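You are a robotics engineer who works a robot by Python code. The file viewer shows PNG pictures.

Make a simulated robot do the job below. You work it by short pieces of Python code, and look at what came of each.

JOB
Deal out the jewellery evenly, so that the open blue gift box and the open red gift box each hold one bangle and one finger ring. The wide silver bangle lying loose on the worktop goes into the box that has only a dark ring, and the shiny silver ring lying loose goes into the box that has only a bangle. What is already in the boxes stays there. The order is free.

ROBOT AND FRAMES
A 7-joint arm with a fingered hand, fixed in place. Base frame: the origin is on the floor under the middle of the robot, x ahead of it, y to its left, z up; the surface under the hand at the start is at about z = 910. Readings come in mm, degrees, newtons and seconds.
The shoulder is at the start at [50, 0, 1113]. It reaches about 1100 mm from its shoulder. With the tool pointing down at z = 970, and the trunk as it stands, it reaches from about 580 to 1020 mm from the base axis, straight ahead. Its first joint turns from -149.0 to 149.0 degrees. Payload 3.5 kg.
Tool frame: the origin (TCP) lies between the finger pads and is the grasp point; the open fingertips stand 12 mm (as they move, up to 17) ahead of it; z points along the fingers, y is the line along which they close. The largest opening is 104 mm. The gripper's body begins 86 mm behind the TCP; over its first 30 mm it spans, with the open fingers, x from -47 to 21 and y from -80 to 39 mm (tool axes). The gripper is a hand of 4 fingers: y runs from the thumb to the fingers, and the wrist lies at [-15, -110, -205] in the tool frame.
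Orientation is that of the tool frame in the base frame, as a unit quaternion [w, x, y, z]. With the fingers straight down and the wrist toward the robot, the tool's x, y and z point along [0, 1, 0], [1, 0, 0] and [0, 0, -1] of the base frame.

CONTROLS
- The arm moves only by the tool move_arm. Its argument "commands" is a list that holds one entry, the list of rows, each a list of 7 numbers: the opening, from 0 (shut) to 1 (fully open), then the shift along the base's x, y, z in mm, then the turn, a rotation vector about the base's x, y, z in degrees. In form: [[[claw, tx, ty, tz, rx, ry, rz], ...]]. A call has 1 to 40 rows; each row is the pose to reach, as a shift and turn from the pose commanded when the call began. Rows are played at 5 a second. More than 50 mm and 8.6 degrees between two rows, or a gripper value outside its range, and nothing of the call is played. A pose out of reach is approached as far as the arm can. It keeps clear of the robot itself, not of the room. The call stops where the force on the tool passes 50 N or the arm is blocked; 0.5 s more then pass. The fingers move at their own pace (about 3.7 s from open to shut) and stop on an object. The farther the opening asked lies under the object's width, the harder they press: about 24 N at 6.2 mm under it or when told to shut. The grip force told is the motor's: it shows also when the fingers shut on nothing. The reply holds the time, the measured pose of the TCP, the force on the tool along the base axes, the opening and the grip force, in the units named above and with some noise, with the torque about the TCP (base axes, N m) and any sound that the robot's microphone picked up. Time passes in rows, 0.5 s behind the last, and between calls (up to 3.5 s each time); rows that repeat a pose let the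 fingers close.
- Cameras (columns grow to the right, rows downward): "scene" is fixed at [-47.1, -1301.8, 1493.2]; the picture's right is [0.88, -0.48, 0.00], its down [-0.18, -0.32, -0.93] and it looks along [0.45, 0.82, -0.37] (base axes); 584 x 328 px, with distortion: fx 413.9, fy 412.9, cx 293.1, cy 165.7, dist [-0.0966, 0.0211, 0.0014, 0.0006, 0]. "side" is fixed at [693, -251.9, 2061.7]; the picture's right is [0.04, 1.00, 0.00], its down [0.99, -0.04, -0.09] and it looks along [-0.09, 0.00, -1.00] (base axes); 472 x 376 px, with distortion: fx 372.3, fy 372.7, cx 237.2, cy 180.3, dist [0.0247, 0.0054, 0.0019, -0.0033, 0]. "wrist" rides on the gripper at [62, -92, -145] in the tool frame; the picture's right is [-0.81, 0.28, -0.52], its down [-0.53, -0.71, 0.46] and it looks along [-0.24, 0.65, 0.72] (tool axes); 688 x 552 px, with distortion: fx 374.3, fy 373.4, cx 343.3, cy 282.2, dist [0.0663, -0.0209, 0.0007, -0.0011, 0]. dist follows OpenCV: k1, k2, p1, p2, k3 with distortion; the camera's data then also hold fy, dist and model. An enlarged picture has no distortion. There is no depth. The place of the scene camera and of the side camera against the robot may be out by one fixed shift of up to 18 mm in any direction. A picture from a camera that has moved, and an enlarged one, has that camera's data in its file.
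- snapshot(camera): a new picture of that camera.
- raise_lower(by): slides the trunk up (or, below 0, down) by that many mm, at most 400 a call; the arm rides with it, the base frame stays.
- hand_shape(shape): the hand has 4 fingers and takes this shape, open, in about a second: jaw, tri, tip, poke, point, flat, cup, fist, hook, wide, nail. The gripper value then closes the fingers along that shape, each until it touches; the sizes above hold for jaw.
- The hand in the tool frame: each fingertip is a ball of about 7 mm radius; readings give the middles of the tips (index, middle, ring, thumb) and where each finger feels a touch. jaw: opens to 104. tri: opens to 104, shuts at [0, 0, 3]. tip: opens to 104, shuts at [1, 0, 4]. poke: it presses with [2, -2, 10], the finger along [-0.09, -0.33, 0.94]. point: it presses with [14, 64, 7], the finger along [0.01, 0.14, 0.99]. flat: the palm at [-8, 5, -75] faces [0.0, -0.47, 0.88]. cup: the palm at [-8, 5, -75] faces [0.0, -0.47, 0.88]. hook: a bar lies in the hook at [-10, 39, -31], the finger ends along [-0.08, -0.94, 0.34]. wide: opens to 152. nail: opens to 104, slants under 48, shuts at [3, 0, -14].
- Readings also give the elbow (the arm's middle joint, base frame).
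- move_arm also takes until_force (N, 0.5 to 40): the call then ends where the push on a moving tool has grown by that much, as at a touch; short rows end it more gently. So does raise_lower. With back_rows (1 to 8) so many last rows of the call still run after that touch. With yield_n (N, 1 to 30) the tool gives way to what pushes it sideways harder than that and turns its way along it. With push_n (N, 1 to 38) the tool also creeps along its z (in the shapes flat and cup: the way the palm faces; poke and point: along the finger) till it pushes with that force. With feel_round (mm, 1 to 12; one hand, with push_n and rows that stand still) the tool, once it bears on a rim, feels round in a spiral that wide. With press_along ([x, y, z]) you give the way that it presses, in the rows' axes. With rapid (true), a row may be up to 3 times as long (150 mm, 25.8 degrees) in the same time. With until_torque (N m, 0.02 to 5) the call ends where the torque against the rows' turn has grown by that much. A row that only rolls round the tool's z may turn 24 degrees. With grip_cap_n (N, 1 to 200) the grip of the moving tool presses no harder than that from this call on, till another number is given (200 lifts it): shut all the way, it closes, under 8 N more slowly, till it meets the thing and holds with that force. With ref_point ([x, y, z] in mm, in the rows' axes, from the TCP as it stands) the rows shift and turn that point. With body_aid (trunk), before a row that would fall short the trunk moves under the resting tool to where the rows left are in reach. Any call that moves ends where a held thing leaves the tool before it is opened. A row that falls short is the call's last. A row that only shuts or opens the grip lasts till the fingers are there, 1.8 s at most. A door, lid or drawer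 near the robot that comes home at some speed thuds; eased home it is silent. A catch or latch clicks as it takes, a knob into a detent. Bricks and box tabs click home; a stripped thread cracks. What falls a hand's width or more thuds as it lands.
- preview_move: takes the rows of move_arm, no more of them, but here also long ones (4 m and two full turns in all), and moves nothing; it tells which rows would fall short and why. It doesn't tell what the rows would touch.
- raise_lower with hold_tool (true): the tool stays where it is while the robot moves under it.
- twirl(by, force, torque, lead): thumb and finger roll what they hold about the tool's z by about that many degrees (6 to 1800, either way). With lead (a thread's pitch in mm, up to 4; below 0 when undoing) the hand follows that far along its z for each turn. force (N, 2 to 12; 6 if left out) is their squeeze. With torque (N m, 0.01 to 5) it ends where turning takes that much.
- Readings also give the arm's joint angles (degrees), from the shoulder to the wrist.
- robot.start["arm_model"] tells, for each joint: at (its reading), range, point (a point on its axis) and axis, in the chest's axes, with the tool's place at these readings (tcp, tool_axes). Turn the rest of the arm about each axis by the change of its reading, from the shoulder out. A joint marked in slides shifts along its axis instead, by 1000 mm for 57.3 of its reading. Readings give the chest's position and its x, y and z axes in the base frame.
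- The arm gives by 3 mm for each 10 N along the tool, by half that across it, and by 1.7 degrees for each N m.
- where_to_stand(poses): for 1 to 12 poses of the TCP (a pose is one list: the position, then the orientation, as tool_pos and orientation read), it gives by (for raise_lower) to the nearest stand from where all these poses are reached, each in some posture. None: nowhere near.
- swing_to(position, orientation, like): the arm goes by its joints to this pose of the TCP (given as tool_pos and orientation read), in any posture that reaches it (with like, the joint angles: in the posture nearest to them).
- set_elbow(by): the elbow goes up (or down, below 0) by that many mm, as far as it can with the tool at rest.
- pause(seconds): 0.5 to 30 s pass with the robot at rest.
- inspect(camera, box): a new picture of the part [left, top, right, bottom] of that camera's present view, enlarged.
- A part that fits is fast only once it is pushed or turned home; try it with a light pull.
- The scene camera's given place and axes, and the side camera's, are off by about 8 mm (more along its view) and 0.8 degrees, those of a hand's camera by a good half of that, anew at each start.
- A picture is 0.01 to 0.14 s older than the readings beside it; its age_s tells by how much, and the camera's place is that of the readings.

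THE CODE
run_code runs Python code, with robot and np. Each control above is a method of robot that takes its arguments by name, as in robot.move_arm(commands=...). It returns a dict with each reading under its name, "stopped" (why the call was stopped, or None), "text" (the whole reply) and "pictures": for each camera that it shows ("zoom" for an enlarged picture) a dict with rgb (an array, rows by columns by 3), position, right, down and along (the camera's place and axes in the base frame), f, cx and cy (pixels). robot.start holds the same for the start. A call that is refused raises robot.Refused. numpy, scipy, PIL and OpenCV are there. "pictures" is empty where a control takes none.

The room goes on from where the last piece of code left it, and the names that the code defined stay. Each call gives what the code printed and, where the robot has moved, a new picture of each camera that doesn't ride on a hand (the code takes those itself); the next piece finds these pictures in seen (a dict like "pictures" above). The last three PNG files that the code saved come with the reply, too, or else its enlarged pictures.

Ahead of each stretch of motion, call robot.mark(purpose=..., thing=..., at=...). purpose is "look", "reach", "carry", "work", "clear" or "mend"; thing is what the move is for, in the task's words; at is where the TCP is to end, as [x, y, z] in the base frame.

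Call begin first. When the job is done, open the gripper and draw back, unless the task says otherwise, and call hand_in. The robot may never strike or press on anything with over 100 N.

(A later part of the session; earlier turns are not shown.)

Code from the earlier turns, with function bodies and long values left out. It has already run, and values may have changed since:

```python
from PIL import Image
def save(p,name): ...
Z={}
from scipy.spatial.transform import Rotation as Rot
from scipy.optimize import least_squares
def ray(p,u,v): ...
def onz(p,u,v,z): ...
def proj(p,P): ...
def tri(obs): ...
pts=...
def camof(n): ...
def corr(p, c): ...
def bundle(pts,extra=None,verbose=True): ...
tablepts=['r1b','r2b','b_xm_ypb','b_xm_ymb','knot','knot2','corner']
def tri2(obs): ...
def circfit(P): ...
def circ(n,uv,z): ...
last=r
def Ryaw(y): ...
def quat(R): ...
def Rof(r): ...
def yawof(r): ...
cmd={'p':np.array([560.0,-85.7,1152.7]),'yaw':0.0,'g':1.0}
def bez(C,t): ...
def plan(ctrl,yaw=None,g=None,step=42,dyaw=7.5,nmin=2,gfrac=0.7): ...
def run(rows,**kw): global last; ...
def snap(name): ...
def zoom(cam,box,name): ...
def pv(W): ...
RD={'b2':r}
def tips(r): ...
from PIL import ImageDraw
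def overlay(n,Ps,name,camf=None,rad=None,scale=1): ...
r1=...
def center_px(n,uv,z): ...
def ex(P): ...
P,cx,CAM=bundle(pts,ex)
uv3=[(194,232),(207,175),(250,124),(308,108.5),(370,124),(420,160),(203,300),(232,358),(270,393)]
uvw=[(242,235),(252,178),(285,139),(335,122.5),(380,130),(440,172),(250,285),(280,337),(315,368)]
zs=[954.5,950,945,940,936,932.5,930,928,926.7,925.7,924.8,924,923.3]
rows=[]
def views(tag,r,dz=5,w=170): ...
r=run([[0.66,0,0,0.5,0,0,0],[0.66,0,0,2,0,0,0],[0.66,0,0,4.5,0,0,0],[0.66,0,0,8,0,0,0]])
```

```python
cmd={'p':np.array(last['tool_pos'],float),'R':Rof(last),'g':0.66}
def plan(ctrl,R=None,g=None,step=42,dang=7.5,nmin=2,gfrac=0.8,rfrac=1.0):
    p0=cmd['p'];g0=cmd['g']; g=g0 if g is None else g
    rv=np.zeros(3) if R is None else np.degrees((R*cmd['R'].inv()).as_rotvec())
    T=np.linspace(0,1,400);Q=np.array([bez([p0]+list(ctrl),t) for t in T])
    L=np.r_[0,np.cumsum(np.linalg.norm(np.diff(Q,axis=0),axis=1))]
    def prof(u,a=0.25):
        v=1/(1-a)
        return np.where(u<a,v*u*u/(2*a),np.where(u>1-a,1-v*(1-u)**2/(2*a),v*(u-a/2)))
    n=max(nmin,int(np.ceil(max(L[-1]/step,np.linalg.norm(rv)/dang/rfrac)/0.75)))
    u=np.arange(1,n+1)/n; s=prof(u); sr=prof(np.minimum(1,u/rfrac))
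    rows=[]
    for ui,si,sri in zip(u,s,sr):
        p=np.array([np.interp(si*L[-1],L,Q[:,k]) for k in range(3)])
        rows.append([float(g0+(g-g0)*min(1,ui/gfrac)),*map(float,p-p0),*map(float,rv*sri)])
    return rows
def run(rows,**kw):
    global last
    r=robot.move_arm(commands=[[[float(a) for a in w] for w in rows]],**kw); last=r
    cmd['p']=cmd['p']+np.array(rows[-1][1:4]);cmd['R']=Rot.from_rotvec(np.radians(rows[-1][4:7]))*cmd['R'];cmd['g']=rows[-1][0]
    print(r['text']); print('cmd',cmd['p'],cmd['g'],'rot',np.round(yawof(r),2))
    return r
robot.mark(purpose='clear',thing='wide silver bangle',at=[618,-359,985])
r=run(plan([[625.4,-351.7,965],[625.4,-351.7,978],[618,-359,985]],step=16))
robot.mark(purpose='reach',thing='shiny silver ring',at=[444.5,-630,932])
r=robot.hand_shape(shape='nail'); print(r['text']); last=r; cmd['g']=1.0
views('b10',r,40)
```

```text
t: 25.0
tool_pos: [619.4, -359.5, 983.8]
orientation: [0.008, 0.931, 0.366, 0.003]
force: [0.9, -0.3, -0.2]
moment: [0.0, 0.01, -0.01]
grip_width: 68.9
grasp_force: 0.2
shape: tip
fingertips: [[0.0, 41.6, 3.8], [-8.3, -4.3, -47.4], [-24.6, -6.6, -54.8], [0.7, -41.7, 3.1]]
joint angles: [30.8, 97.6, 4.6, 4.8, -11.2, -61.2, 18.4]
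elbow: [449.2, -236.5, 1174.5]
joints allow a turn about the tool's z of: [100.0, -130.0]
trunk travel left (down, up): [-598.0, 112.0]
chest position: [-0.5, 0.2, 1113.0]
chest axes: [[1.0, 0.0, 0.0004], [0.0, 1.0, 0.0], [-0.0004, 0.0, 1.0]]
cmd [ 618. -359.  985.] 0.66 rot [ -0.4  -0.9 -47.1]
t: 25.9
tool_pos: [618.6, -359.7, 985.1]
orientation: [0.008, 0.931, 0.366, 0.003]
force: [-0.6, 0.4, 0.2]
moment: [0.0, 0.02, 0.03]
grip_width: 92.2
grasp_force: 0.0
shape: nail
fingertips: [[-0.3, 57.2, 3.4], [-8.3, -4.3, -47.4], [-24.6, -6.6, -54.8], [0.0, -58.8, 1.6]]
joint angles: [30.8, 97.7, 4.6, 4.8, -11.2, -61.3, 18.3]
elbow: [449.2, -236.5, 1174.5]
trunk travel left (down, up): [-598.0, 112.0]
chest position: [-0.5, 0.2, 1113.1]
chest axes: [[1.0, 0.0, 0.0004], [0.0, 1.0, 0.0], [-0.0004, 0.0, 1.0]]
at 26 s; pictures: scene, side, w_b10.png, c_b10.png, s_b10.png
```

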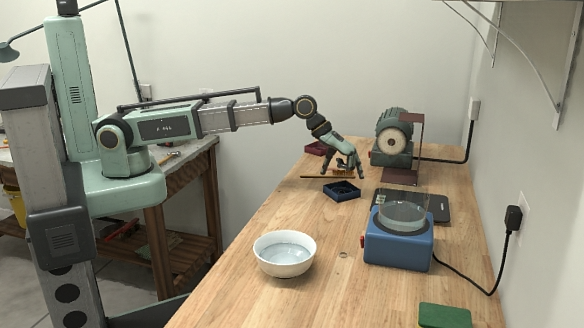

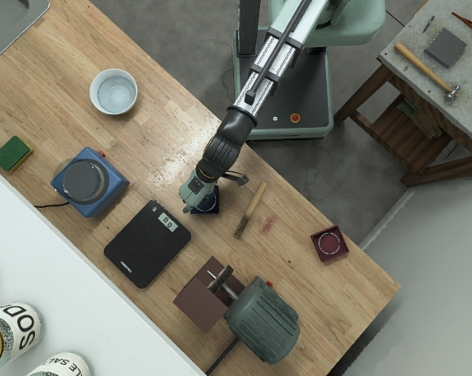

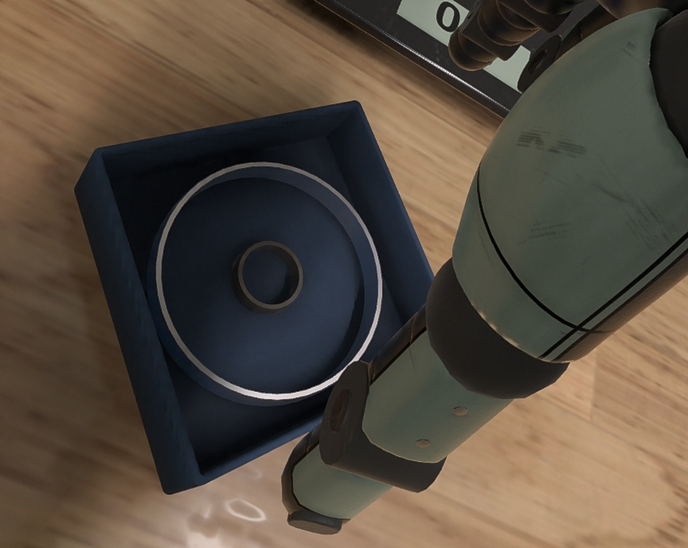

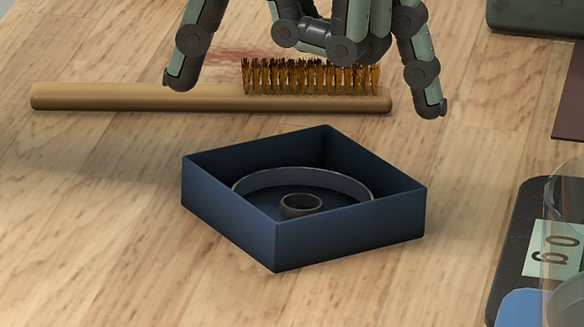

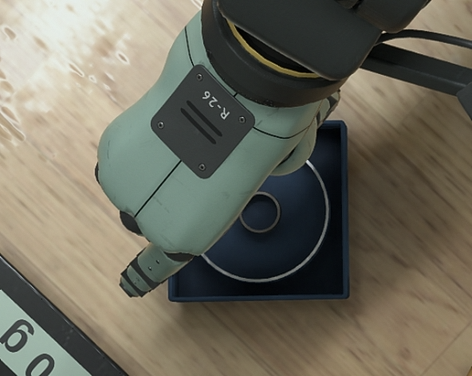

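```python
A=tri2([('s_cleaner',185,193),('c_cleaner',348,143)])[0];B=tri2([('s_cleaner',264,264),('c_cleaner',369,63)])[0]
SW=tri2([('s_ring',305,267),('c_ring',443,21)])[0];BK=tri2([('s_cleaner',158,262),('c_mid',348,260)])[0];BW=tri2([('s_cleaner',242,68.5),('c_cleaner',116,180)])[0]
print(A,B,SW,BK,BW)
tv=(B-A)[:2]/np.linalg.norm((B-A)[:2]); nv=np.array([tv[1],-tv[0]]); Lc=np.linalg.norm((B-A)[:2])
def dbox(q,lo,hi): return np.linalg.norm(np.maximum(0,np.maximum(np.array(lo)-q,q-np.array(hi))))
def dcyl(p,c,r): return np.hypot(max(0,np.linalg.norm(p[:2]-c[:2])-r),max(0,p[2]-c[2]))
def dists(p):
    q=np.array([(p[:2]-A[:2])@tv,(p[:2]-A[:2])@nv,p[2]]); s=(SW[:2]-A[:2])@tv
    return {'cleaner':dbox(q,[-5,-4,900],[Lc+5,150,A[2]+4]),'switch':dbox(q,[s-10,-16,930],[s+10,0,SW[2]+2]),'beaker':dcyl(p,BK,57),'bowl':dcyl(p,BW,72)}
hand={'idx_tip':([0,25,-5],8),'idx_kn':([5,45,-35],10),'idx_base':([12,40,-80],12),'thumb_tip':([0,-25,-5],8),'thumb_kn':([0,-42,-30],10),'thumb_b':([0,-52,-65],16),
'ringf':([-38,35,-40],10),'ringf2':([-30,0,-35],9),'palm':([-12,-20,-110],40),'cam':([62,-92,-145],22),'cam2':([70,-110,-165],25),'wrist':([-15,-110,-205],45),'cuff':([-15,-70,-150],42)}
def check(rows):
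    best={}
    for w in rows:
        p=cmd['p']+np.array(w[1:4]);R=Rot.from_rotvec(np.radians(w[4:7]))*cmd['R']
        for h,(c,rad) in hand.items():
            for o,d in dists(p+R.apply(c)).items():
                if o not in best or d-rad<best[o][0]: best[o]=(round(d-rad,1),h,np.round(p))
    return best
for yw in [-105,-112,-120]:
    rows=plan([[520,-440,1005],[438,-590,1010],[444.5,-630,985],[444.5,-630,945]],R=Ryaw(yw),g=0.33)
    print(yw,len(rows),check(rows))
    print('   down',check([[0,*(np.array([444.5,-630,905])-cmd['p']),*rows[-1][4:]]]))
rows=plan([[520,-440,1005],[438,-590,1010],[444.5,-630,985],[444.5,-630,945]],R=Ryaw(-116),g=0.33)
print(robot.preview_move(commands=[rows+[[0.33,*map(float,np.array([444.5,-630,903])-cmd['p']),*rows[-1][4:]]]])['text'])
```

```text
[ 468.4 -677.4  989.5] [ 566.3 -576.6  988.9] [ 480.9 -648.9  960.9] [ 568.  -679.3 1068.2] [ 298.  -610.   969.2]
-105 12 {'cleaner': (np.float64(13.8), 'idx_kn', array([ 444., -630.,  952.])), 'switch': (np.float64(23.8), 'idx_tip', array([ 444., -630.,  952.])), 'beaker': (np.float64(46.8), 'idx_base', array([ 452., -596.,  987.])), 'bowl': (np.float64(31.1), 'ringf', array([ 444., -630.,  945.]))}
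   down {'cleaner': (np.float64(5.5), 'idx_base', array([ 444., -630.,  905.])), 'switch': (np.float64(26.2), 'idx_base', array([ 444., -630.,  905.])), 'beaker': (np.float64(49.4), 'cam', array([ 444., -630.,  905.])), 'bowl': (np.float64(27.9), 'ringf', array([ 444., -630.,  905.]))}
-112 12 {'cleaner': (np.float64(19.3), 'idx_kn', array([ 444., -630.,  952.])), 'switch': (np.float64(26.7), 'idx_tip', array([ 444., -630.,  952.])), 'beaker': (np.float64(40.7), 'cam', array([ 444., -630.,  945.])), 'bowl': (np.float64(26.9), 'ringf', array([ 444., -630.,  945.]))}
   down {'cleaner': (np.float64(10.4), 'idx_base', array([ 444., -630.,  905.])), 'switch': (np.float64(29.6), 'idx_base', array([ 444., -630.,  905.])), 'beaker': (np.float64(36.8), 'cam', array([ 444., -630.,  905.])), 'bowl': (np.float64(23.3), 'ringf', array([ 444., -630.,  905.]))}
-120 13 {'cleaner': (np.float64(24.8), 'idx_kn', array([ 445., -624.,  966.])), 'switch': (np.float64(29.6), 'idx_tip', array([ 445., -624.,  966.])), 'beaker': (np.float64(26.9), 'cam', array([ 444., -630.,  945.])), 'bowl': (np.float64(23.1), 'ringf', array([ 444., -630.,  945.]))}
   down {'cleaner': (np.float64(16.2), 'idx_base', array([ 444., -630.,  905.])), 'switch': (np.float64(32.7), 'palm', array([ 444., -630.,  905.])), 'beaker': (np.float64(21.8), 'cam', array([ 444., -630.,  905.])), 'bowl': (np.float64(19.0), 'ringf', array([ 444., -630.,  905.]))}
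every row is in reach
fingertips at the last pose, as now bent (base frame): [[420.0, -683.0, 901.0], [439.0, -623.0, 950.0], [426.0, -613.0, 958.0], [471.0, -577.0, 901.0]]
at 28 s; pictures: scene, side
```

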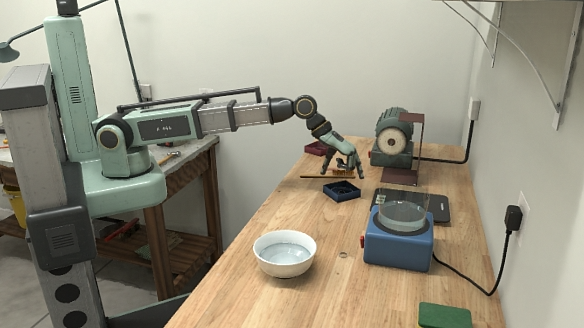

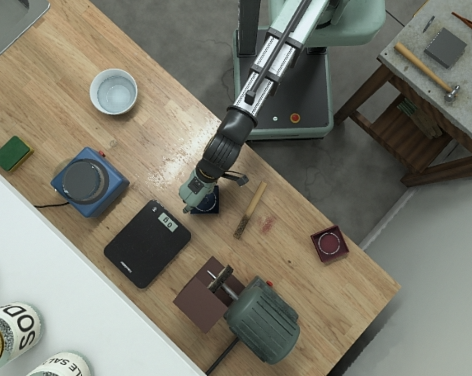

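```python
robot.mark(purpose='reach',thing='shiny silver ring',at=[444.5,-630,948])
rows=plan([[520,-440,1005],[438,-590,1010],[444.5,-630,985],[444.5,-630,948]],R=Ryaw(-117),g=0.32,step=30,gfrac=0.75,rfrac=0.9)
print(len(rows),check(rows))
r=run(rows)
views('r1',r,20,130)
print(tips(r))
```

```text
16 {'cleaner': (np.float64(24.0), 'idx_kn', array([ 444., -630.,  948.])), 'switch': (np.float64(29.1), 'idx_tip', array([ 444., -630.,  952.])), 'beaker': (np.float64(33.3), 'cam', array([ 444., -630.,  948.])), 'bowl': (np.float64(25.8), 'ringf', array([ 444., -630.,  948.]))}
t: 32.0
tool_pos: [445.0, -631.5, 947.5]
orientation: [-0.002, 0.973, -0.233, 0.0]
force: [-0.1, -1.3, -0.2]
moment: [0.03, -0.03, -0.01]
grip_width: 33.0
grasp_force: 0.1
shape: nail
fingertips: [[1.8, 24.1, -14.0], [-8.3, -4.3, -47.4], [-24.6, -6.6, -54.8], [2.2, -24.1, -15.0]]
joint angles: [50.6, 93.4, 8.0, 8.1, -34.1, -78.8, 68.7]
elbow: [417.2, -446.0, 1148.2]
joints allow a turn about the tool's z of: [60.0, -180.0]
trunk travel left (down, up): [-598.0, 112.0]
chest position: [-0.6, -0.2, 1113.1]
chest axes: [[1.0, 0.0, 0.0005], [0.0, 1.0, 0.0004], [-0.0005, -0.0004, 1.0]]
cmd [ 444.5 -630.   948. ] 0.32000000000000006 rot [   0.2    0.2 -116.9]
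[[ 435.7 -653.9  961.4]
 [ 439.5 -624.1  994.9]
 [ 426.  -614.7 1002.3]
 [ 457.9 -611.1  962.6]]
at 32 s; pictures: scene, side, w_r1.png, c_r1.png, s_r1.png
```

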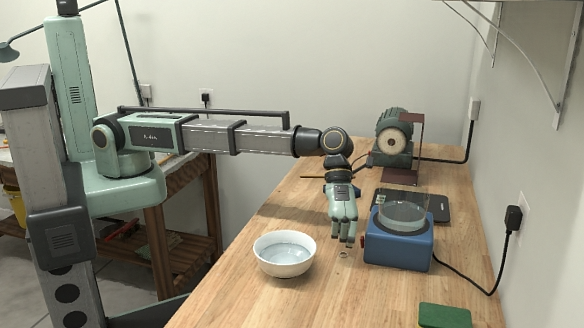

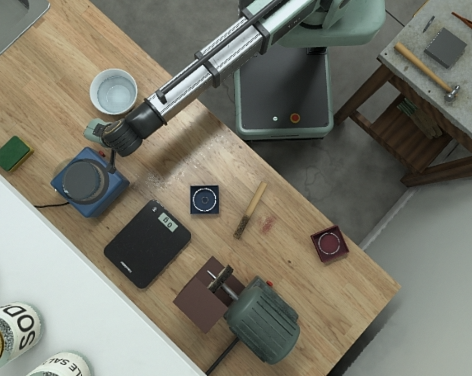

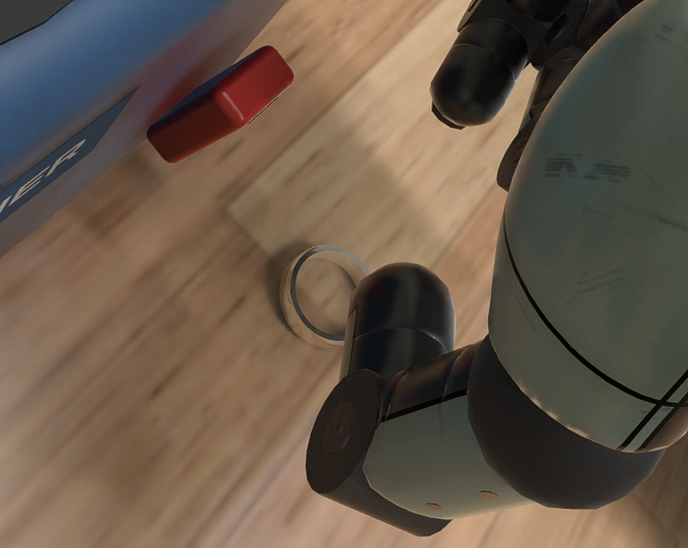

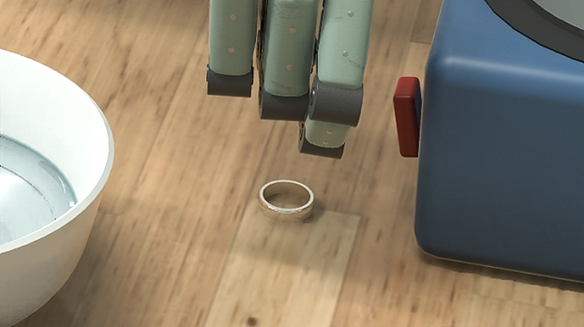

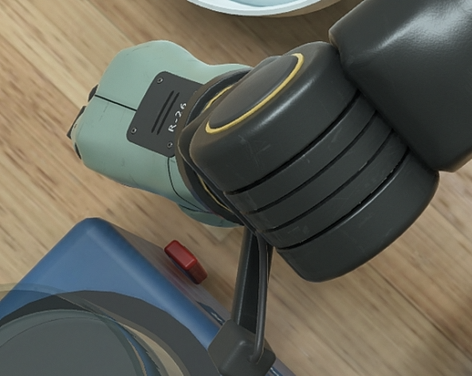

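```python
p=Z['wr1']; uv=proj(CAM('wr1'),[444.5,-630,915])[0]
zoom('wrist',[uv[0]-57,uv[1]-46,uv[0]+57,uv[1]+46],'w_r1z')
T=tips(RD['r1'])
uvr=[(291,286),(298,261),(326,246),(352,255),(366,269),(296,308),(311,329),(335,341)]
for z in [913,915,917]: print(z,circ('w_r1',uvr,z))
print('plank corner',onz(CAM('w_r1'),227,210,910),onz(CAM('c_ring'),387,181,910),onz(CAM('s_ring'),342,254,910))
overlay('w_r1',T[[0,3]],'o1.png',rad=7);overlay('c_r1',T[[0,3]],'o2.png',rad=7,scale=2)
print(proj(CAM('w_r1'),T[[0,3]]))
```

```text
913 (array([ 438.4, -632.2]), np.float64(9.77), np.float64(0.13))
915 (array([ 439.5, -631.6]), np.float64(9.66), np.float64(0.13))
917 (array([ 440.6, -631. ]), np.float64(9.55), np.float64(0.13))
plank corner [ 460.  -649.4  910. ] [ 465.5 -648.2  910. ] [ 465.3 -648.7  910. ]
[[460.3  99.6]
 [384.1 332.5]]
at 32 s; pictures: w_r1z.png, o1.png, o2.png
```

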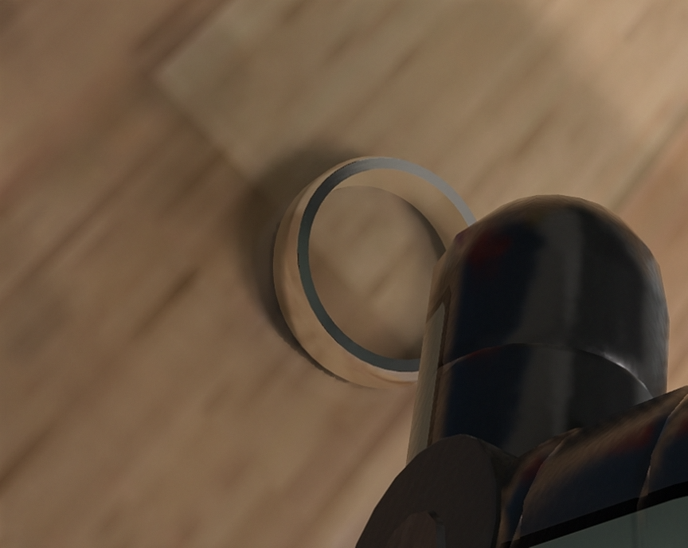

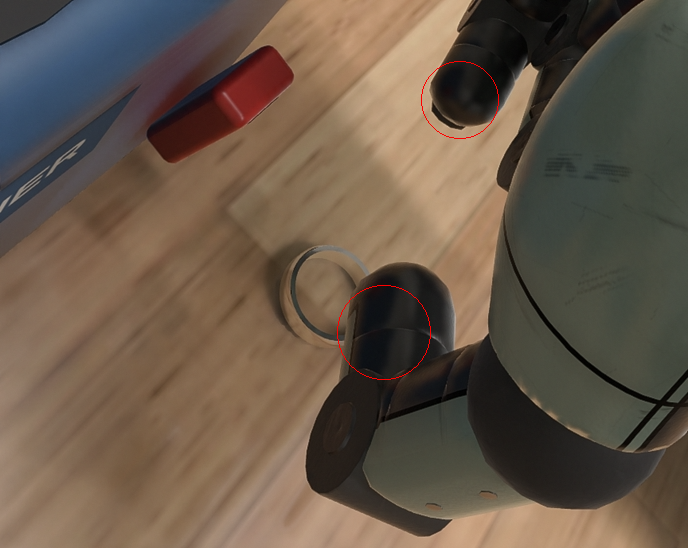

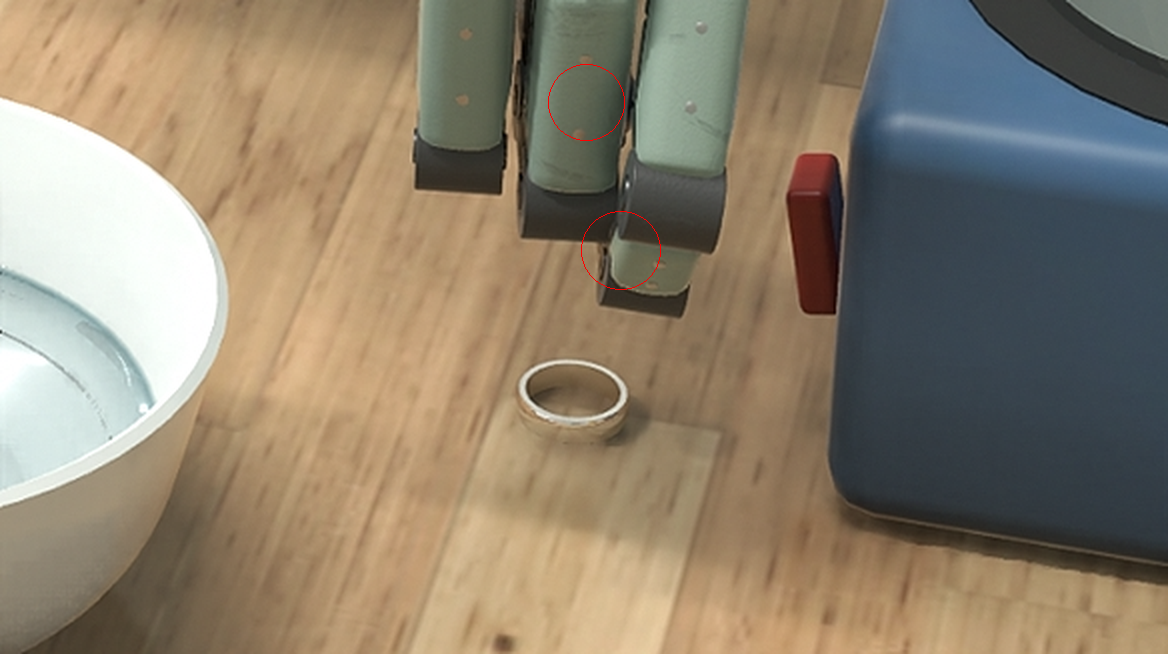

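```python
RD['s0']={'tool_pos':robot.start['tool_pos'],'orientation':robot.start['orientation'],'fingertips':robot.start['fingertips']}; RD['s1']=r1
shot={'w0':'s0','w_bangle':'s0','w_red':'s0','w_blue':'s0','w1':'s1','w2':'b2','w_b2':'b2','w_idx':'b2','w_th':'b2','w_b3':'b3','w3':'b3','w_b5':'b5','w_b6':'b6','w_b7':'b7','w_b10':'b10','w_r1':'r1','w_r1z':'r1','wr1':'r1'}
pts2={k:list(v) for k,v in pts.items()}
pts2['bangle'].append(('w_b3',*center_px('w_b3',uv3,919)))
pts2['b_xp_yp']+=[('w_b6',125,159),('w_b7',139,99)]
pts2['b_xm_yp']+=[('w_b6',237,529),('w_b7',286,514)]
pts2['dring']+=[('w_b6',301.5,302.5),('w_b7',329,266)]
pts2['dring2']=[('w_b10',270,275),('s_b10',260,212),('c_b10',301.5,200)]
uvrz=[(303,255),(313,205),(345,172),(385,163),(430,178),(465,215),(314,305),(345,345),(385,363),(415,364)]
pts2['ring']+=[('w_r1z',*center_px('w_r1z',uvrz,915))]
pts2['plank2']=[('w_r1z',156,76),('c_ring',387,181),('s_ring',342,254)]
pts2['idx_r1']=[('w_r1',466,90)];pts2['th_r1']=[('w_r1',404,311)]
pts2['held6']=[('w_b6',*center_px('w_b6',uvw,956)),('c_b6',296.5,149.2),('s_b6',*tuple(proj(CAM('s_b6'),[631.3,-353.8,956])[0]))]
pts2['idx6']=[('c_b6',381,163),('w_b6',416,126)];pts2['th6']=[('c_b6',213,141)]
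pts2['idx3']=[('c_b3',361,173),('w_b3',403,86)];pts2['th3']=[('c_b3',228,201)]
pts2['idx10']=[('c_b10',429,106),('w_b10',471,49)];pts2['th10']=[('c_b10',181,78)]
tk={'idx1':('s1',0),'th1':('s1',3),'idx2':('b2',0),'th2':('b2',3),'idx_r1':('r1',0),'th_r1':('r1',3),'idx6':('b6',0),'th6':('b6',3),'idx3':('b3',0),'th3':('b3',3),'idx10':('b10',0),'th10':('b10',3)}
toolpts={k:(s,np.array(RD[s]['fingertips'][i]),1.3) for k,(s,i) in tk.items()}
toolpts['held6']=('b6',np.array([0,-0.3,2.6]),1.0)
tp=tablepts+['plank2']
def bundle2(pts,toolpts,tp):
    keys=list(pts); shots=sorted(set(shot.values())); ns=len(shots); o=21+6*ns
    init=[np.array(RD[toolpts[k][0]]['tool_pos'])+Rof(RD[toolpts[k][0]]).apply(toolpts[k][1]) if k in toolpts else tri2(pts[k])[0] for k in keys]
    x0=np.concatenate([cx,np.zeros(6*ns)]+init)
    def pose(s,x):
        e=x[21+6*shots.index(s):][:6]; D=Rot.from_rotvec(np.radians(e[3:]))
        return np.array(RD[s]['tool_pos'])+e[:3],D
    def cam(n,x):
        c=camof(n); i={'side':0,'scene':6,'wrist':12}[c]
        q=corr(Z[n],x[i:i+6])
        if c!='wrist': q['position']=q['position']+x[18:21]
        elif n in shot and shot[n] in shots:
            t,D=pose(shot[n],x); M=D.as_matrix()
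            q['position']=t+M@(q['position']-np.array(RD[shot[n]]['tool_pos']))
            for a in ('right','down','along'): q[a]=M@q[a]
        return q
    def res(x):
        r=[x[0:3]/.5,x[3:6]/np.array([5,5,8]),x[6:9]/.5,x[9:12]/np.array([5,5,8]),x[12:15]/.4,x[15:18]/np.array([3,3,5]),x[18:21]/8]
        r.append((x[21:o].reshape(-1,6)/[.8,.8,.8,.12,.12,.12]).ravel())
        cams={};P={k:x[o+3*i:o+3+3*i] for i,k in enumerate(keys)}
        for k in keys:
            for n,u,v in pts[k]:
                if n not in cams: cams[n]=cam(n,x)
                s=0.7 if 'dist' in Z[n] else (2.5 if camof(n)=='wrist' else 1.2)
                r.append((proj(cams[n],P[k])[0]-[u,v])/s)
        zs=np.array([P[k][2] for k in tp]); r.append((zs-zs.mean())/0.7)
        for k,(s,c,sg) in toolpts.items():
            t,D=pose(s,x); r.append((P[k]-t-(D*Rof(RD[s])).apply(c))/sg)
        return np.concatenate(r)
    s=least_squares(res,x0,loss='soft_l1',max_nfev=25)
    x=s.x;P={k:x[o+3*i:o+3+3*i] for i,k in enumerate(keys)}
    with np.printoptions(precision=2):
        print('cost',s.cost,x[:6],x[6:12],x[12:18],x[18:21])
        for i,sh in enumerate(shots): print(sh,x[21+6*i:27+6*i])
    def intool(sh,X): t,D=pose(sh,x); return (D*Rof(RD[sh])).inv().apply(X-t)
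    for k,(sh,c,sg) in toolpts.items(): print(k,intool(sh,P[k])-c)
    return P,x,(lambda n:cam(n,x)),intool
P2,x2,CAM2,intool=bundle2(pts2,toolpts,tp)
for k in ['ring','plank2','dring','bangle','r1','r2','r3','r4']: print(k,P2[k])
print('ring in tool',intool('r1',P2['ring']),'tips',intool('r1',P2['idx_r1']),intool('r1',P2['th_r1']))
```

```text
cost 38.933331856280034 [ 0.22 -0.03 -0.45 -1.22 -3.15  1.71] [-0.35 -0.46 -0.2   0.37  2.06  2.62] [ 0.17 -0.26 -0.1   0.46  3.73  1.03] [ -9.09  -2.89 -11.09]
b10 [-0.33 -0.28  0.14 -0.01  0.    0.01]
b2 [-0.05 -1.1   0.29 -0.01  0.01 -0.  ]
b3 [ 0.34  0.55 -0.02  0.   -0.01  0.  ]
b5 [-0.  0.  0. -0.  0. -0.]
b6 [-0.46  0.35 -1.42  0.    0.02  0.03]
b7 [-1.    0.04  0.01 -0.01 -0.   -0.01]
r1 [ 0.82 -0.04  0.01 -0.   -0.01 -0.  ]
s0 [ 0.22  0.22  0.02  0.04 -0.05 -0.01]
s1 [ 0.38 -0.05  0.37  0.    0.01  0.01]
idx1 [-1.1 -3.1 -0.4]
th1 [ 0.5 -4.9  0.2]
idx2 [ 0.4 -0.2 -0.7]
th2 [ 1.1 -1.7  1.1]
idx_r1 [-0.2 -0.  -0. ]
th_r1 [-1.1  1.4 -1.1]
idx6 [-1.   1.5  0.3]
th6 [-0.1 -0.1  0.3]
idx3 [-0.6  0.  -0.8]
th3 [-0.1 -0.4  1.4]
idx10 [ 1.3  1.4 -0.8]
th10 [-0.3 -0.3  0.4]
held6 [-0.   0.6 -0.1]
ring [ 442.2 -629.1  915.9]
plank2 [ 462.6 -647.   911.1]
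dring [ 626.  -352.5  920.3]
bangle [967.9  66.6 919.3]
r1 [744.  -36.8 937.4]
r2 [716.1  42.7 935.7]
r3 [794.4  71.1 935.5]
r4 [823.1  -7.2 936.4]
ring in tool [-4.3 -0.4 31.7] tips [  1.6  24.1 -14. ] [  1.1 -22.7 -16.1]
at 32 s; pictures: none, as the robot has not moved
```

```python
CAM=CAM2
tgt=cmd['p']+np.array([-5.3,3.4,0]); tgt[2]=909.5
robot.mark(purpose='reach',thing='shiny silver ring',at=[float(a) for a in tgt])
rows=plan([tgt+[0,0,22],tgt],step=9)
print(len(rows),check(rows))
r=run(rows)
views('r2',r,-8,100)
print(tips(r))
```

```text
6 {'cleaner': (np.float64(20.0), 'idx_base', array([ 439., -627.,  912.])), 'switch': (np.float64(29.9), 'idx_tip', array([ 444., -629.,  945.])), 'beaker': (np.float64(31.4), 'cam', array([ 440., -627.,  929.])), 'bowl': (np.float64(14.4), 'ringf', array([ 439., -627.,  910.]))}
t: 33.5
tool_pos: [440.1, -627.0, 909.8]
orientation: [-0.002, 0.973, -0.233, 0.0]
force: [0.5, 0.5, 0.7]
moment: [-0.01, 0.0, 0.01]
grip_width: 33.2
grasp_force: 0.1
shape: nail
fingertips: [[1.8, 24.1, -14.0], [-8.3, -4.3, -47.4], [-24.6, -6.6, -54.8], [2.2, -24.1, -15.0]]
joint angles: [50.7, 90.2, 7.8, 7.9, -34.5, -76.1, 70.4]
elbow: [412.6, -444.9, 1116.3]
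joints allow a turn about the tool's z of: [70.0, -180.0]
trunk travel left (down, up): [-598.0, 112.0]
chest position: [-0.6, -0.2, 1113.1]
chest axes: [[1.0, 0.0, 0.0005], [0.0, 1.0, 0.0004], [-0.0005, -0.0004, 1.0]]
cmd [ 439.2 -626.6  909.5] 0.32000000000000006 rot [   0.2    0.2 -116.9]
[[ 430.8 -649.4  923.7]
 [ 434.6 -619.6  957.2]
 [ 421.1 -610.2  964.6]
 [ 453.  -606.6  924.9]]
at 34 s; pictures: scene, side, w_r2.png, c_r2.png, s_r2.png
```

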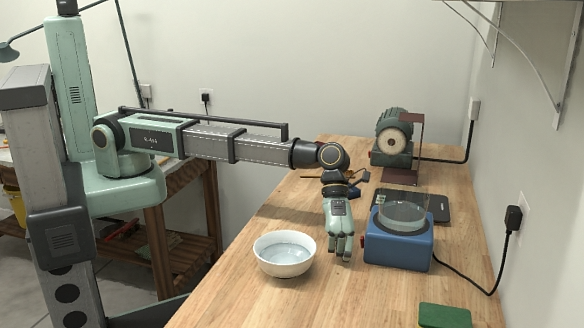

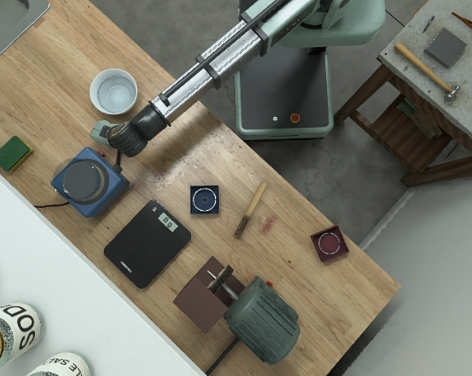

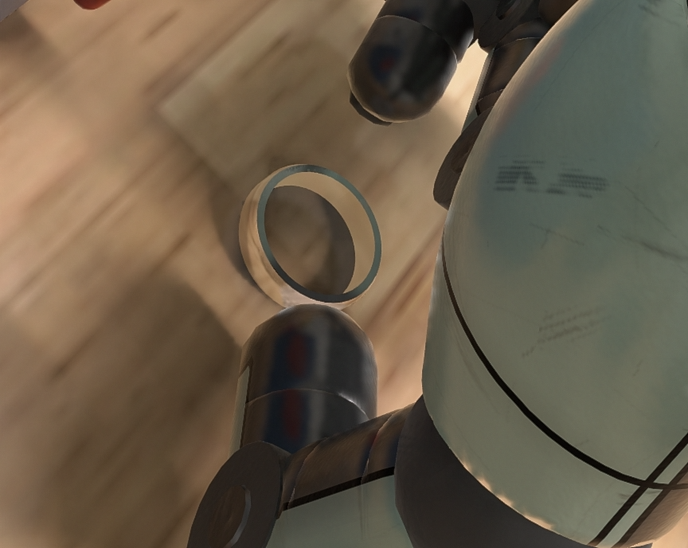

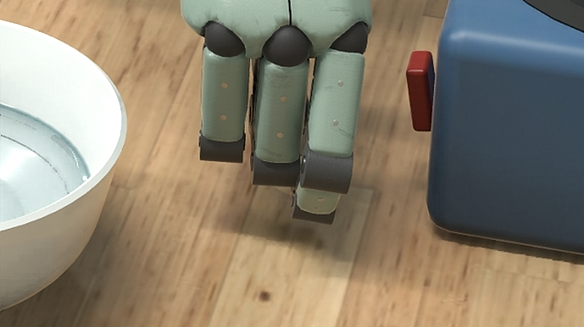

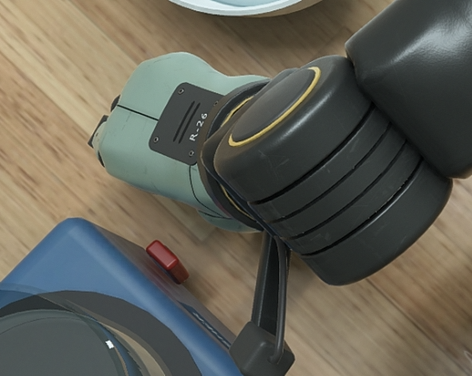

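```python
uv2=[(260,215),(270,183),(303,168),(345,183),(372,219),(378,248),(367,284),(333,298.5),(295,285),(270,255)]
def totool(r,X): return Rof(r).inv().apply(np.array(X)-np.array(r['tool_pos']))
for z in [914,915,916,917]:
    c=circ('w_r2',uv2,z); print(z,c,totool(RD['r2'],[*c[0],z]),circ('w_r1z',uvrz,z))
for nm,(u,v),z in [('idx',(398,72),923.7),('th',(315,366),924.9)]:
    print(nm,totool(RD['r2'],onz(CAM('w_r2'),u,v,z)))
```

```text
914 (array([ 441.5, -631.4]), np.float64(9.35), np.float64(0.1)) [ 3.2  3.2 -4.2] (array([ 441.2, -629.7]), np.float64(9.28), np.float64(0.08))
915 (array([ 442.1, -630.9]), np.float64(9.28), np.float64(0.1)) [ 3.6  2.6 -5.2] (array([ 441.8, -629.4]), np.float64(9.23), np.float64(0.08))
916 (array([ 442.8, -630.5]), np.float64(9.21), np.float64(0.1)) [ 4.   1.9 -6.2] (array([ 442.3, -629.1]), np.float64(9.18), np.float64(0.08))
917 (array([ 443.5, -630.1]), np.float64(9.14), np.float64(0.1)) [ 4.4  1.2 -7.2] (array([ 442.9, -628.8]), np.float64(9.13), np.float64(0.08))
idx [  3.8  26.7 -14. ]
th [  2.8 -20.8 -15. ]
at 34 s; pictures: none, as the robot has not moved
```

```python
robot.mark(purpose='reach',thing='shiny silver ring',at=[439.5,-626.6,903])
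rows=[[0.32,0,0,dz,0,0,0] for dz in [-2,-4,-5.5,-6.5,-7.5,-8.5,-9.5,-10.5]]
p0=cmd['p'].copy()
r=run(rows,until_force=3)
cmd['p']=np.array([p0[0],p0[1],r['tool_pos'][2]-0.5])
if r['stopped']:
    r=run([[0,0,0,0,0,0,0]]*2,grip_cap_n=5,push_n=3)
views('r3',r,-12,100)
print(tips(r))
```

```text
t: 35.5
tool_pos: [440.5, -626.9, 903.0]
orientation: [-0.002, 0.973, -0.233, 0.0]
force: [-0.4, 0.1, 2.1]
moment: [-0.02, -0.03, 0.02]
grip_width: 33.2
grasp_force: 0.0
shape: nail
fingertips: [[1.8, 24.1, -14.0], [-8.3, -4.3, -47.4], [-24.6, -6.6, -54.8], [2.3, -25.0, -14.6]]
touch: [[4.7, 20.2, -6.2], -, -, -]
joint angles: [50.7, 89.7, 7.8, 7.9, -34.6, -75.6, 70.7]
elbow: [411.9, -443.7, 1108.1]
joints allow a turn about the tool's z of: [70.0, -190.0]
trunk travel left (down, up): [-599.0, 111.0]
chest position: [-0.6, -0.1, 1113.0]
chest axes: [[1.0, 0.0, 0.0006], [0.0, 1.0, 0.0004], [-0.0006, -0.0004, 1.0]]
stopped in row 7: the force on the tool changed by as much as was asked; the commanded pose now lies on the row's line, as far along as the tool got
cmd [ 439.2 -626.6  899. ] 0.32 rot [   0.2    0.2 -116.9]
t: 37.5
tool_pos: [440.0, -626.4, 903.0]
orientation: [-0.002, 0.973, -0.233, 0.001]
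force: [1.2, 0.4, 4.4]
mean force: [0.44, 0.79, 3.1]
moment: [-0.01, -0.01, -0.03]
grip_width: 16.9
grasp_force: 4.7
shape: nail
fingertips: [[2.6, 14.8, -13.9], [-8.6, -3.7, -54.9], [-25.3, -5.5, -62.8], [3.0, -16.6, -14.3]]
touch: [[3.7, 10.4, -10.5], -, -, [2.5, -12.2, -10.7]]
joint angles: [50.7, 89.7, 7.8, 7.9, -34.5, -75.6, 70.7]
elbow: [412.1, -441.3, 1109.9]
joints allow a turn about the tool's z of: [70.0, -190.0]
trunk travel left (down, up): [-599.0, 111.0]
chest position: [-0.7, 0.1, 1113.1]
chest axes: [[1.0, 0.0, 0.0007], [0.0, 1.0, 0.0001], [-0.0007, -0.0001, 1.0]]
cmd [ 439.2 -626.6  902.5] 0 rot [   0.3    0.1 -116.9]
[[ 435.6 -640.8  916.8]
 [ 433.9 -619.4  957.9]
 [ 419.8 -610.3  965.8]
 [ 450.2 -613.   917.4]]
at 37 s; pictures: scene, side, w_r3.png, c_r3.png, s_r3.png
```

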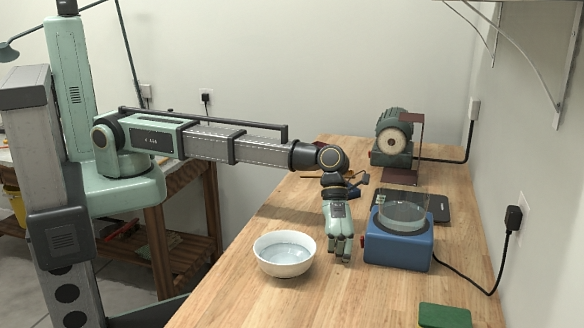

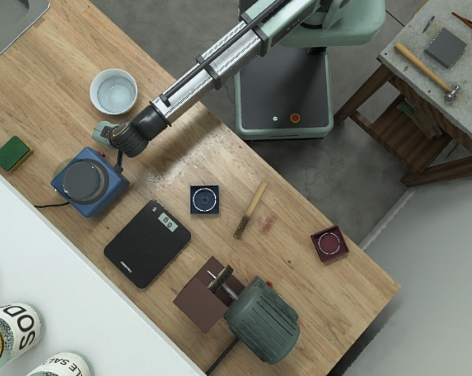

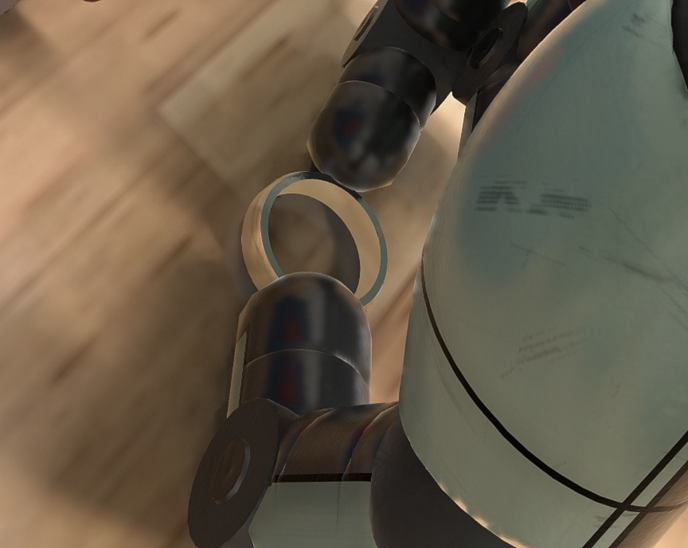

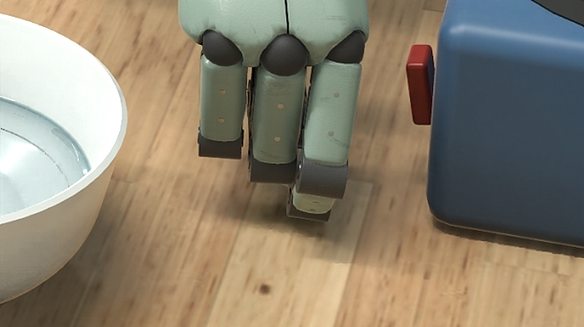

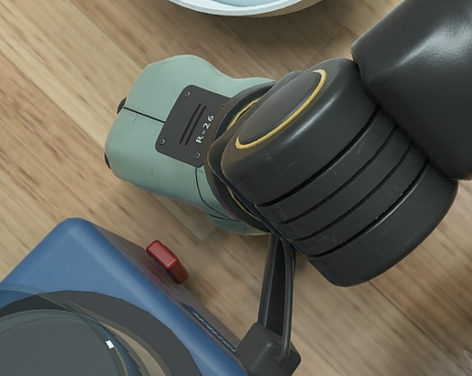

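```python
robot.mark(purpose='carry',thing='shiny silver ring',at=[770,17,908])
r=run([[0,0,0,dz,0,0,0] for dz in [4,12,20,28,36,44]])
views('r4',r,-12,100)
```

```text
t: 39.2
tool_pos: [441.1, -628.3, 945.9]
orientation: [-0.002, 0.973, -0.233, 0.001]
force: [-0.4, 0.1, -0.4]
moment: [0.01, 0.01, -0.02]
grip_width: 16.0
grasp_force: 5.0
shape: nail
fingertips: [[3.2, 15.2, -13.1], [-8.9, -2.5, -56.9], [-24.9, -4.9, -64.2], [3.0, -16.6, -14.3]]
touch: [[3.0, 9.6, -9.1], -, -, [1.9, -12.1, -7.5]]
joint angles: [50.7, 93.3, 7.8, 8.0, -34.1, -78.6, 68.6]
elbow: [413.2, -444.2, 1148.2]
joints allow a turn about the tool's z of: [60.0, -180.0]
trunk travel left (down, up): [-599.0, 111.0]
chest position: [-0.6, -0.2, 1113.0]
chest axes: [[1.0, 0.0, 0.0005], [0.0, 1.0, 0.0004], [-0.0005, -0.0004, 1.0]]
cmd [ 439.2 -626.6  946.5] 0 rot [   0.3    0.1 -116.9]
at 39 s; pictures: scene, side, w_r4.png, c_r4.png, s_r4.png
```

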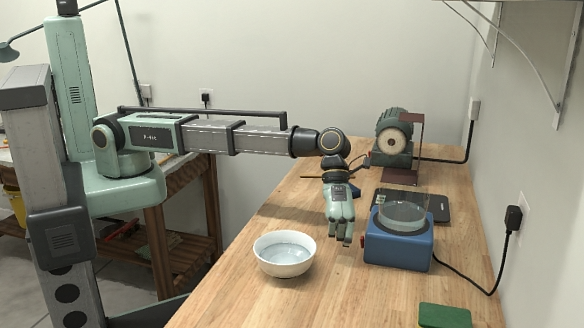

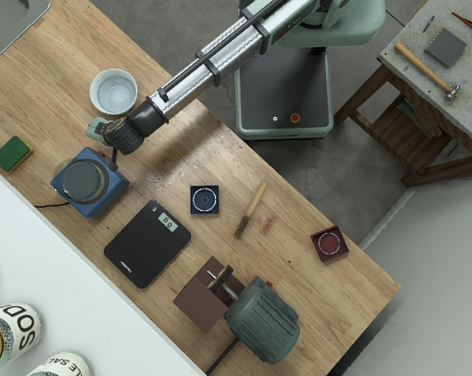

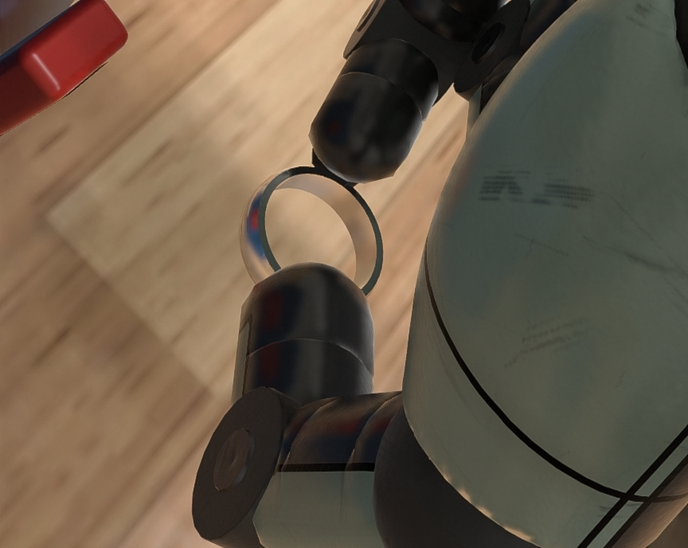

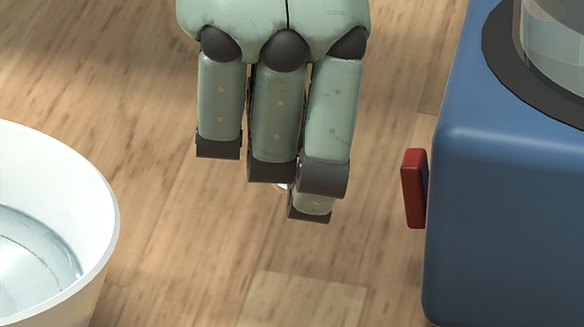

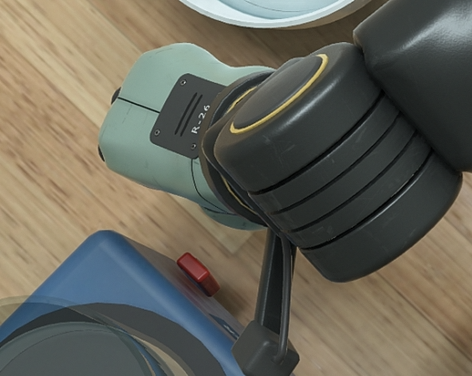

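```python
robot.mark(purpose='carry',thing='shiny silver ring',at=[770,14.6,906])
rows=plan([[439,-626,1000],[440,-590,1005],[540,-380,1005],[760,-10,1000],[770,14.6,985],[770,14.6,942]],R=Ryaw(-25.1),step=38)
ck=check(rows);print(len(rows),ck)
t=robot.preview_move(commands=[rows])['text'];print(t)
if min(v[0] for v in ck.values())>12 and t.startswith('every'):
    r=run(rows)
    views('r5',r,5,160)
    print(tips(r))
```

```text
27 {'cleaner': (np.float64(29.0), 'idx_kn', array([ 439., -626.,  958.])), 'switch': (np.float64(34.0), 'idx_tip', array([ 439., -626.,  958.])), 'beaker': (np.float64(38.8), 'cam', array([ 439., -627.,  949.])), 'bowl': (np.float64(21.7), 'ringf', array([ 439., -627.,  949.]))}
every row is in reach
fingertips at the last pose, as now bent (base frame): [[786.0, 10.0, 955.0], [764.0, 7.0, 999.0], [756.0, -7.0, 1006.0], [757.0, 24.0, 957.0]]
t: 45.4
tool_pos: [770.4, 15.0, 941.2]
orientation: [0.0, 0.845, 0.535, 0.002]
force: [-0.4, 0.6, -0.3]
moment: [0.0, -0.03, -0.01]
grip_width: 15.5
grasp_force: 5.3
shape: nail
fingertips: [[2.7, 13.2, -12.9], [-8.9, -2.5, -56.9], [-24.9, -4.9, -64.2], [3.2, -17.0, -13.6]]
touch: [[3.0, 10.2, -7.4], -, -, [2.5, -11.3, -7.6]]
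joint angles: [-4.4, 93.2, 6.2, 6.3, -19.6, -61.3, 34.2]
elbow: [566.1, 41.4, 1142.6]
joints allow a turn about the tool's z of: [90.0, -150.0]
trunk travel left (down, up): [-599.0, 111.0]
chest position: [0.4, 0.2, 1112.7]
chest axes: [[1.0, 0.0, 0.0002], [0.0, 1.0, -0.0005], [-0.0002, 0.0005, 1.0]]
cmd [770.   14.6 942. ] 0.0 rot [  0.2  -0.2 -25.3]
[[ 783.4   11.8  954.1]
 [ 764.1    7.9  998.1]
 [ 755.1   -5.5 1005.3]
 [ 756.4   25.1  954.8]]
at 45 s; pictures: scene, side, w_r5.png, c_r5.png, s_r5.png
```

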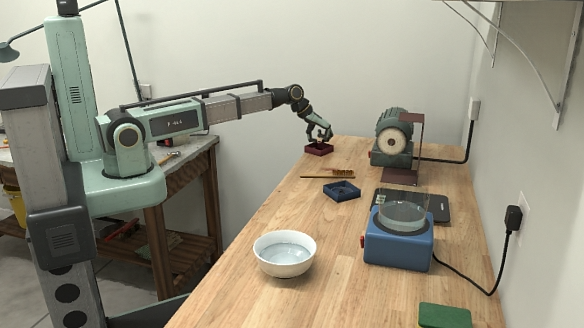

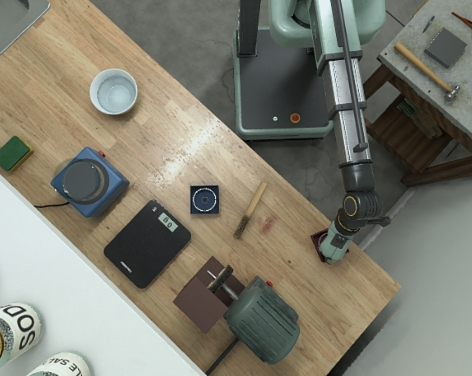

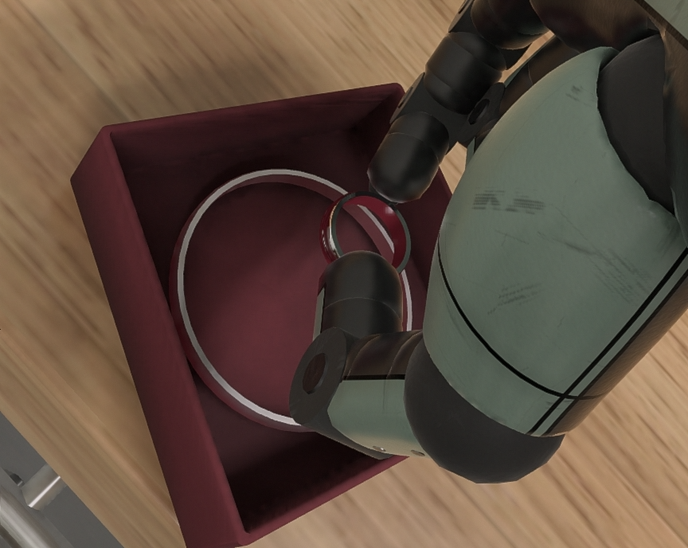

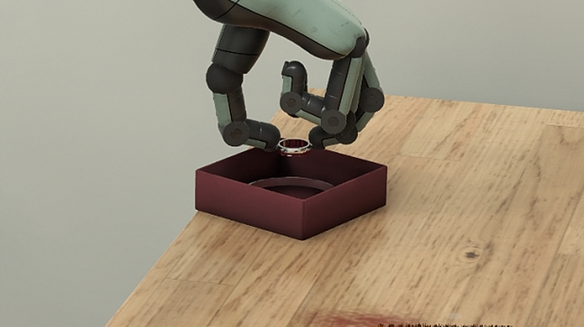

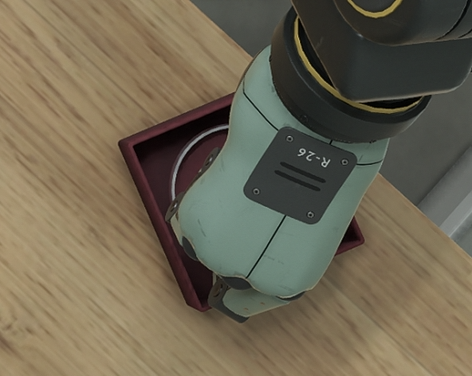

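```python
uv=proj(CAM('scene0'),np.array(last['tool_pos'])+[4,0,22])[0]
zoom('scene',[uv[0]-24,uv[1]-14,uv[0]+24,uv[1]+14],'c_r5z')
im=Image.fromarray(Z['c_r5z']['rgb'].astype(np.uint8)).resize((1168,654),Image.LANCZOS); d=ImageDraw.Draw(im)
def fromtool(r,c): return np.array(r['tool_pos'])+Rof(r).apply(c)
for y in range(-60,61,10):
    for z in range(-60,1,10):
        u,v=proj(CAM('c_r5z'),fromtool(RD['r5'],[3,y,z]))[0]*2+.5
        d.ellipse([u-2,v-2,u+2,v+2],fill=(255,255,0) if (y==0 or z==0) else (255,0,0))
im.save('o1.png')
zoom('wrist',[320,180,480,308],'w_r5z')
uvb5=[(180,280),(196,216),(235,181),(275,174.5),(325,184),(385,235),(409,310),(194,345),(235,402),(285,422)]
for z in [916,918,920]:
    c=circ('w_r5',uvb5,z);print(z,c,totool(RD['r5'],[*c[0],z]),circ('s_red',[(166,178),(296,178),(231,114),(231,243)],z))
for u,v in [(103,126),(401,83),(243,546)]:
    X=onz(CAM('w_r5'),u,v,936);print(X,totool(RD['r5'],X))
```

```text
916 (array([770.7,  15.5]), np.float64(31.16), np.float64(0.33)) [ 0.5  0.  25.2] (array([770.4,  18.3]), np.float64(30.76), np.float64(0.3))
918 (array([770. ,  16.6]), np.float64(30.8), np.float64(0.33)) [ 1.2 -1.1 23.2] (array([770.2,  17.8]), np.float64(30.7), np.float64(0.29))
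920 (array([769.3,  17.7]), np.float64(30.43), np.float64(0.33)) [ 1.9 -2.2 21.2] (array([770.1,  17.4]), np.float64(30.65), np.float64(0.29))
[795.1  70.3 936. ] [60.6 -1.4  5.4]
[823.9  -7.8 936. ] [ 2.2 58.1  5.3]
[716.2  41.3 936. ] [  0.6 -60.2   5.1]
at 45 s; pictures: c_r5z.png, o1.png, w_r5z.png
```

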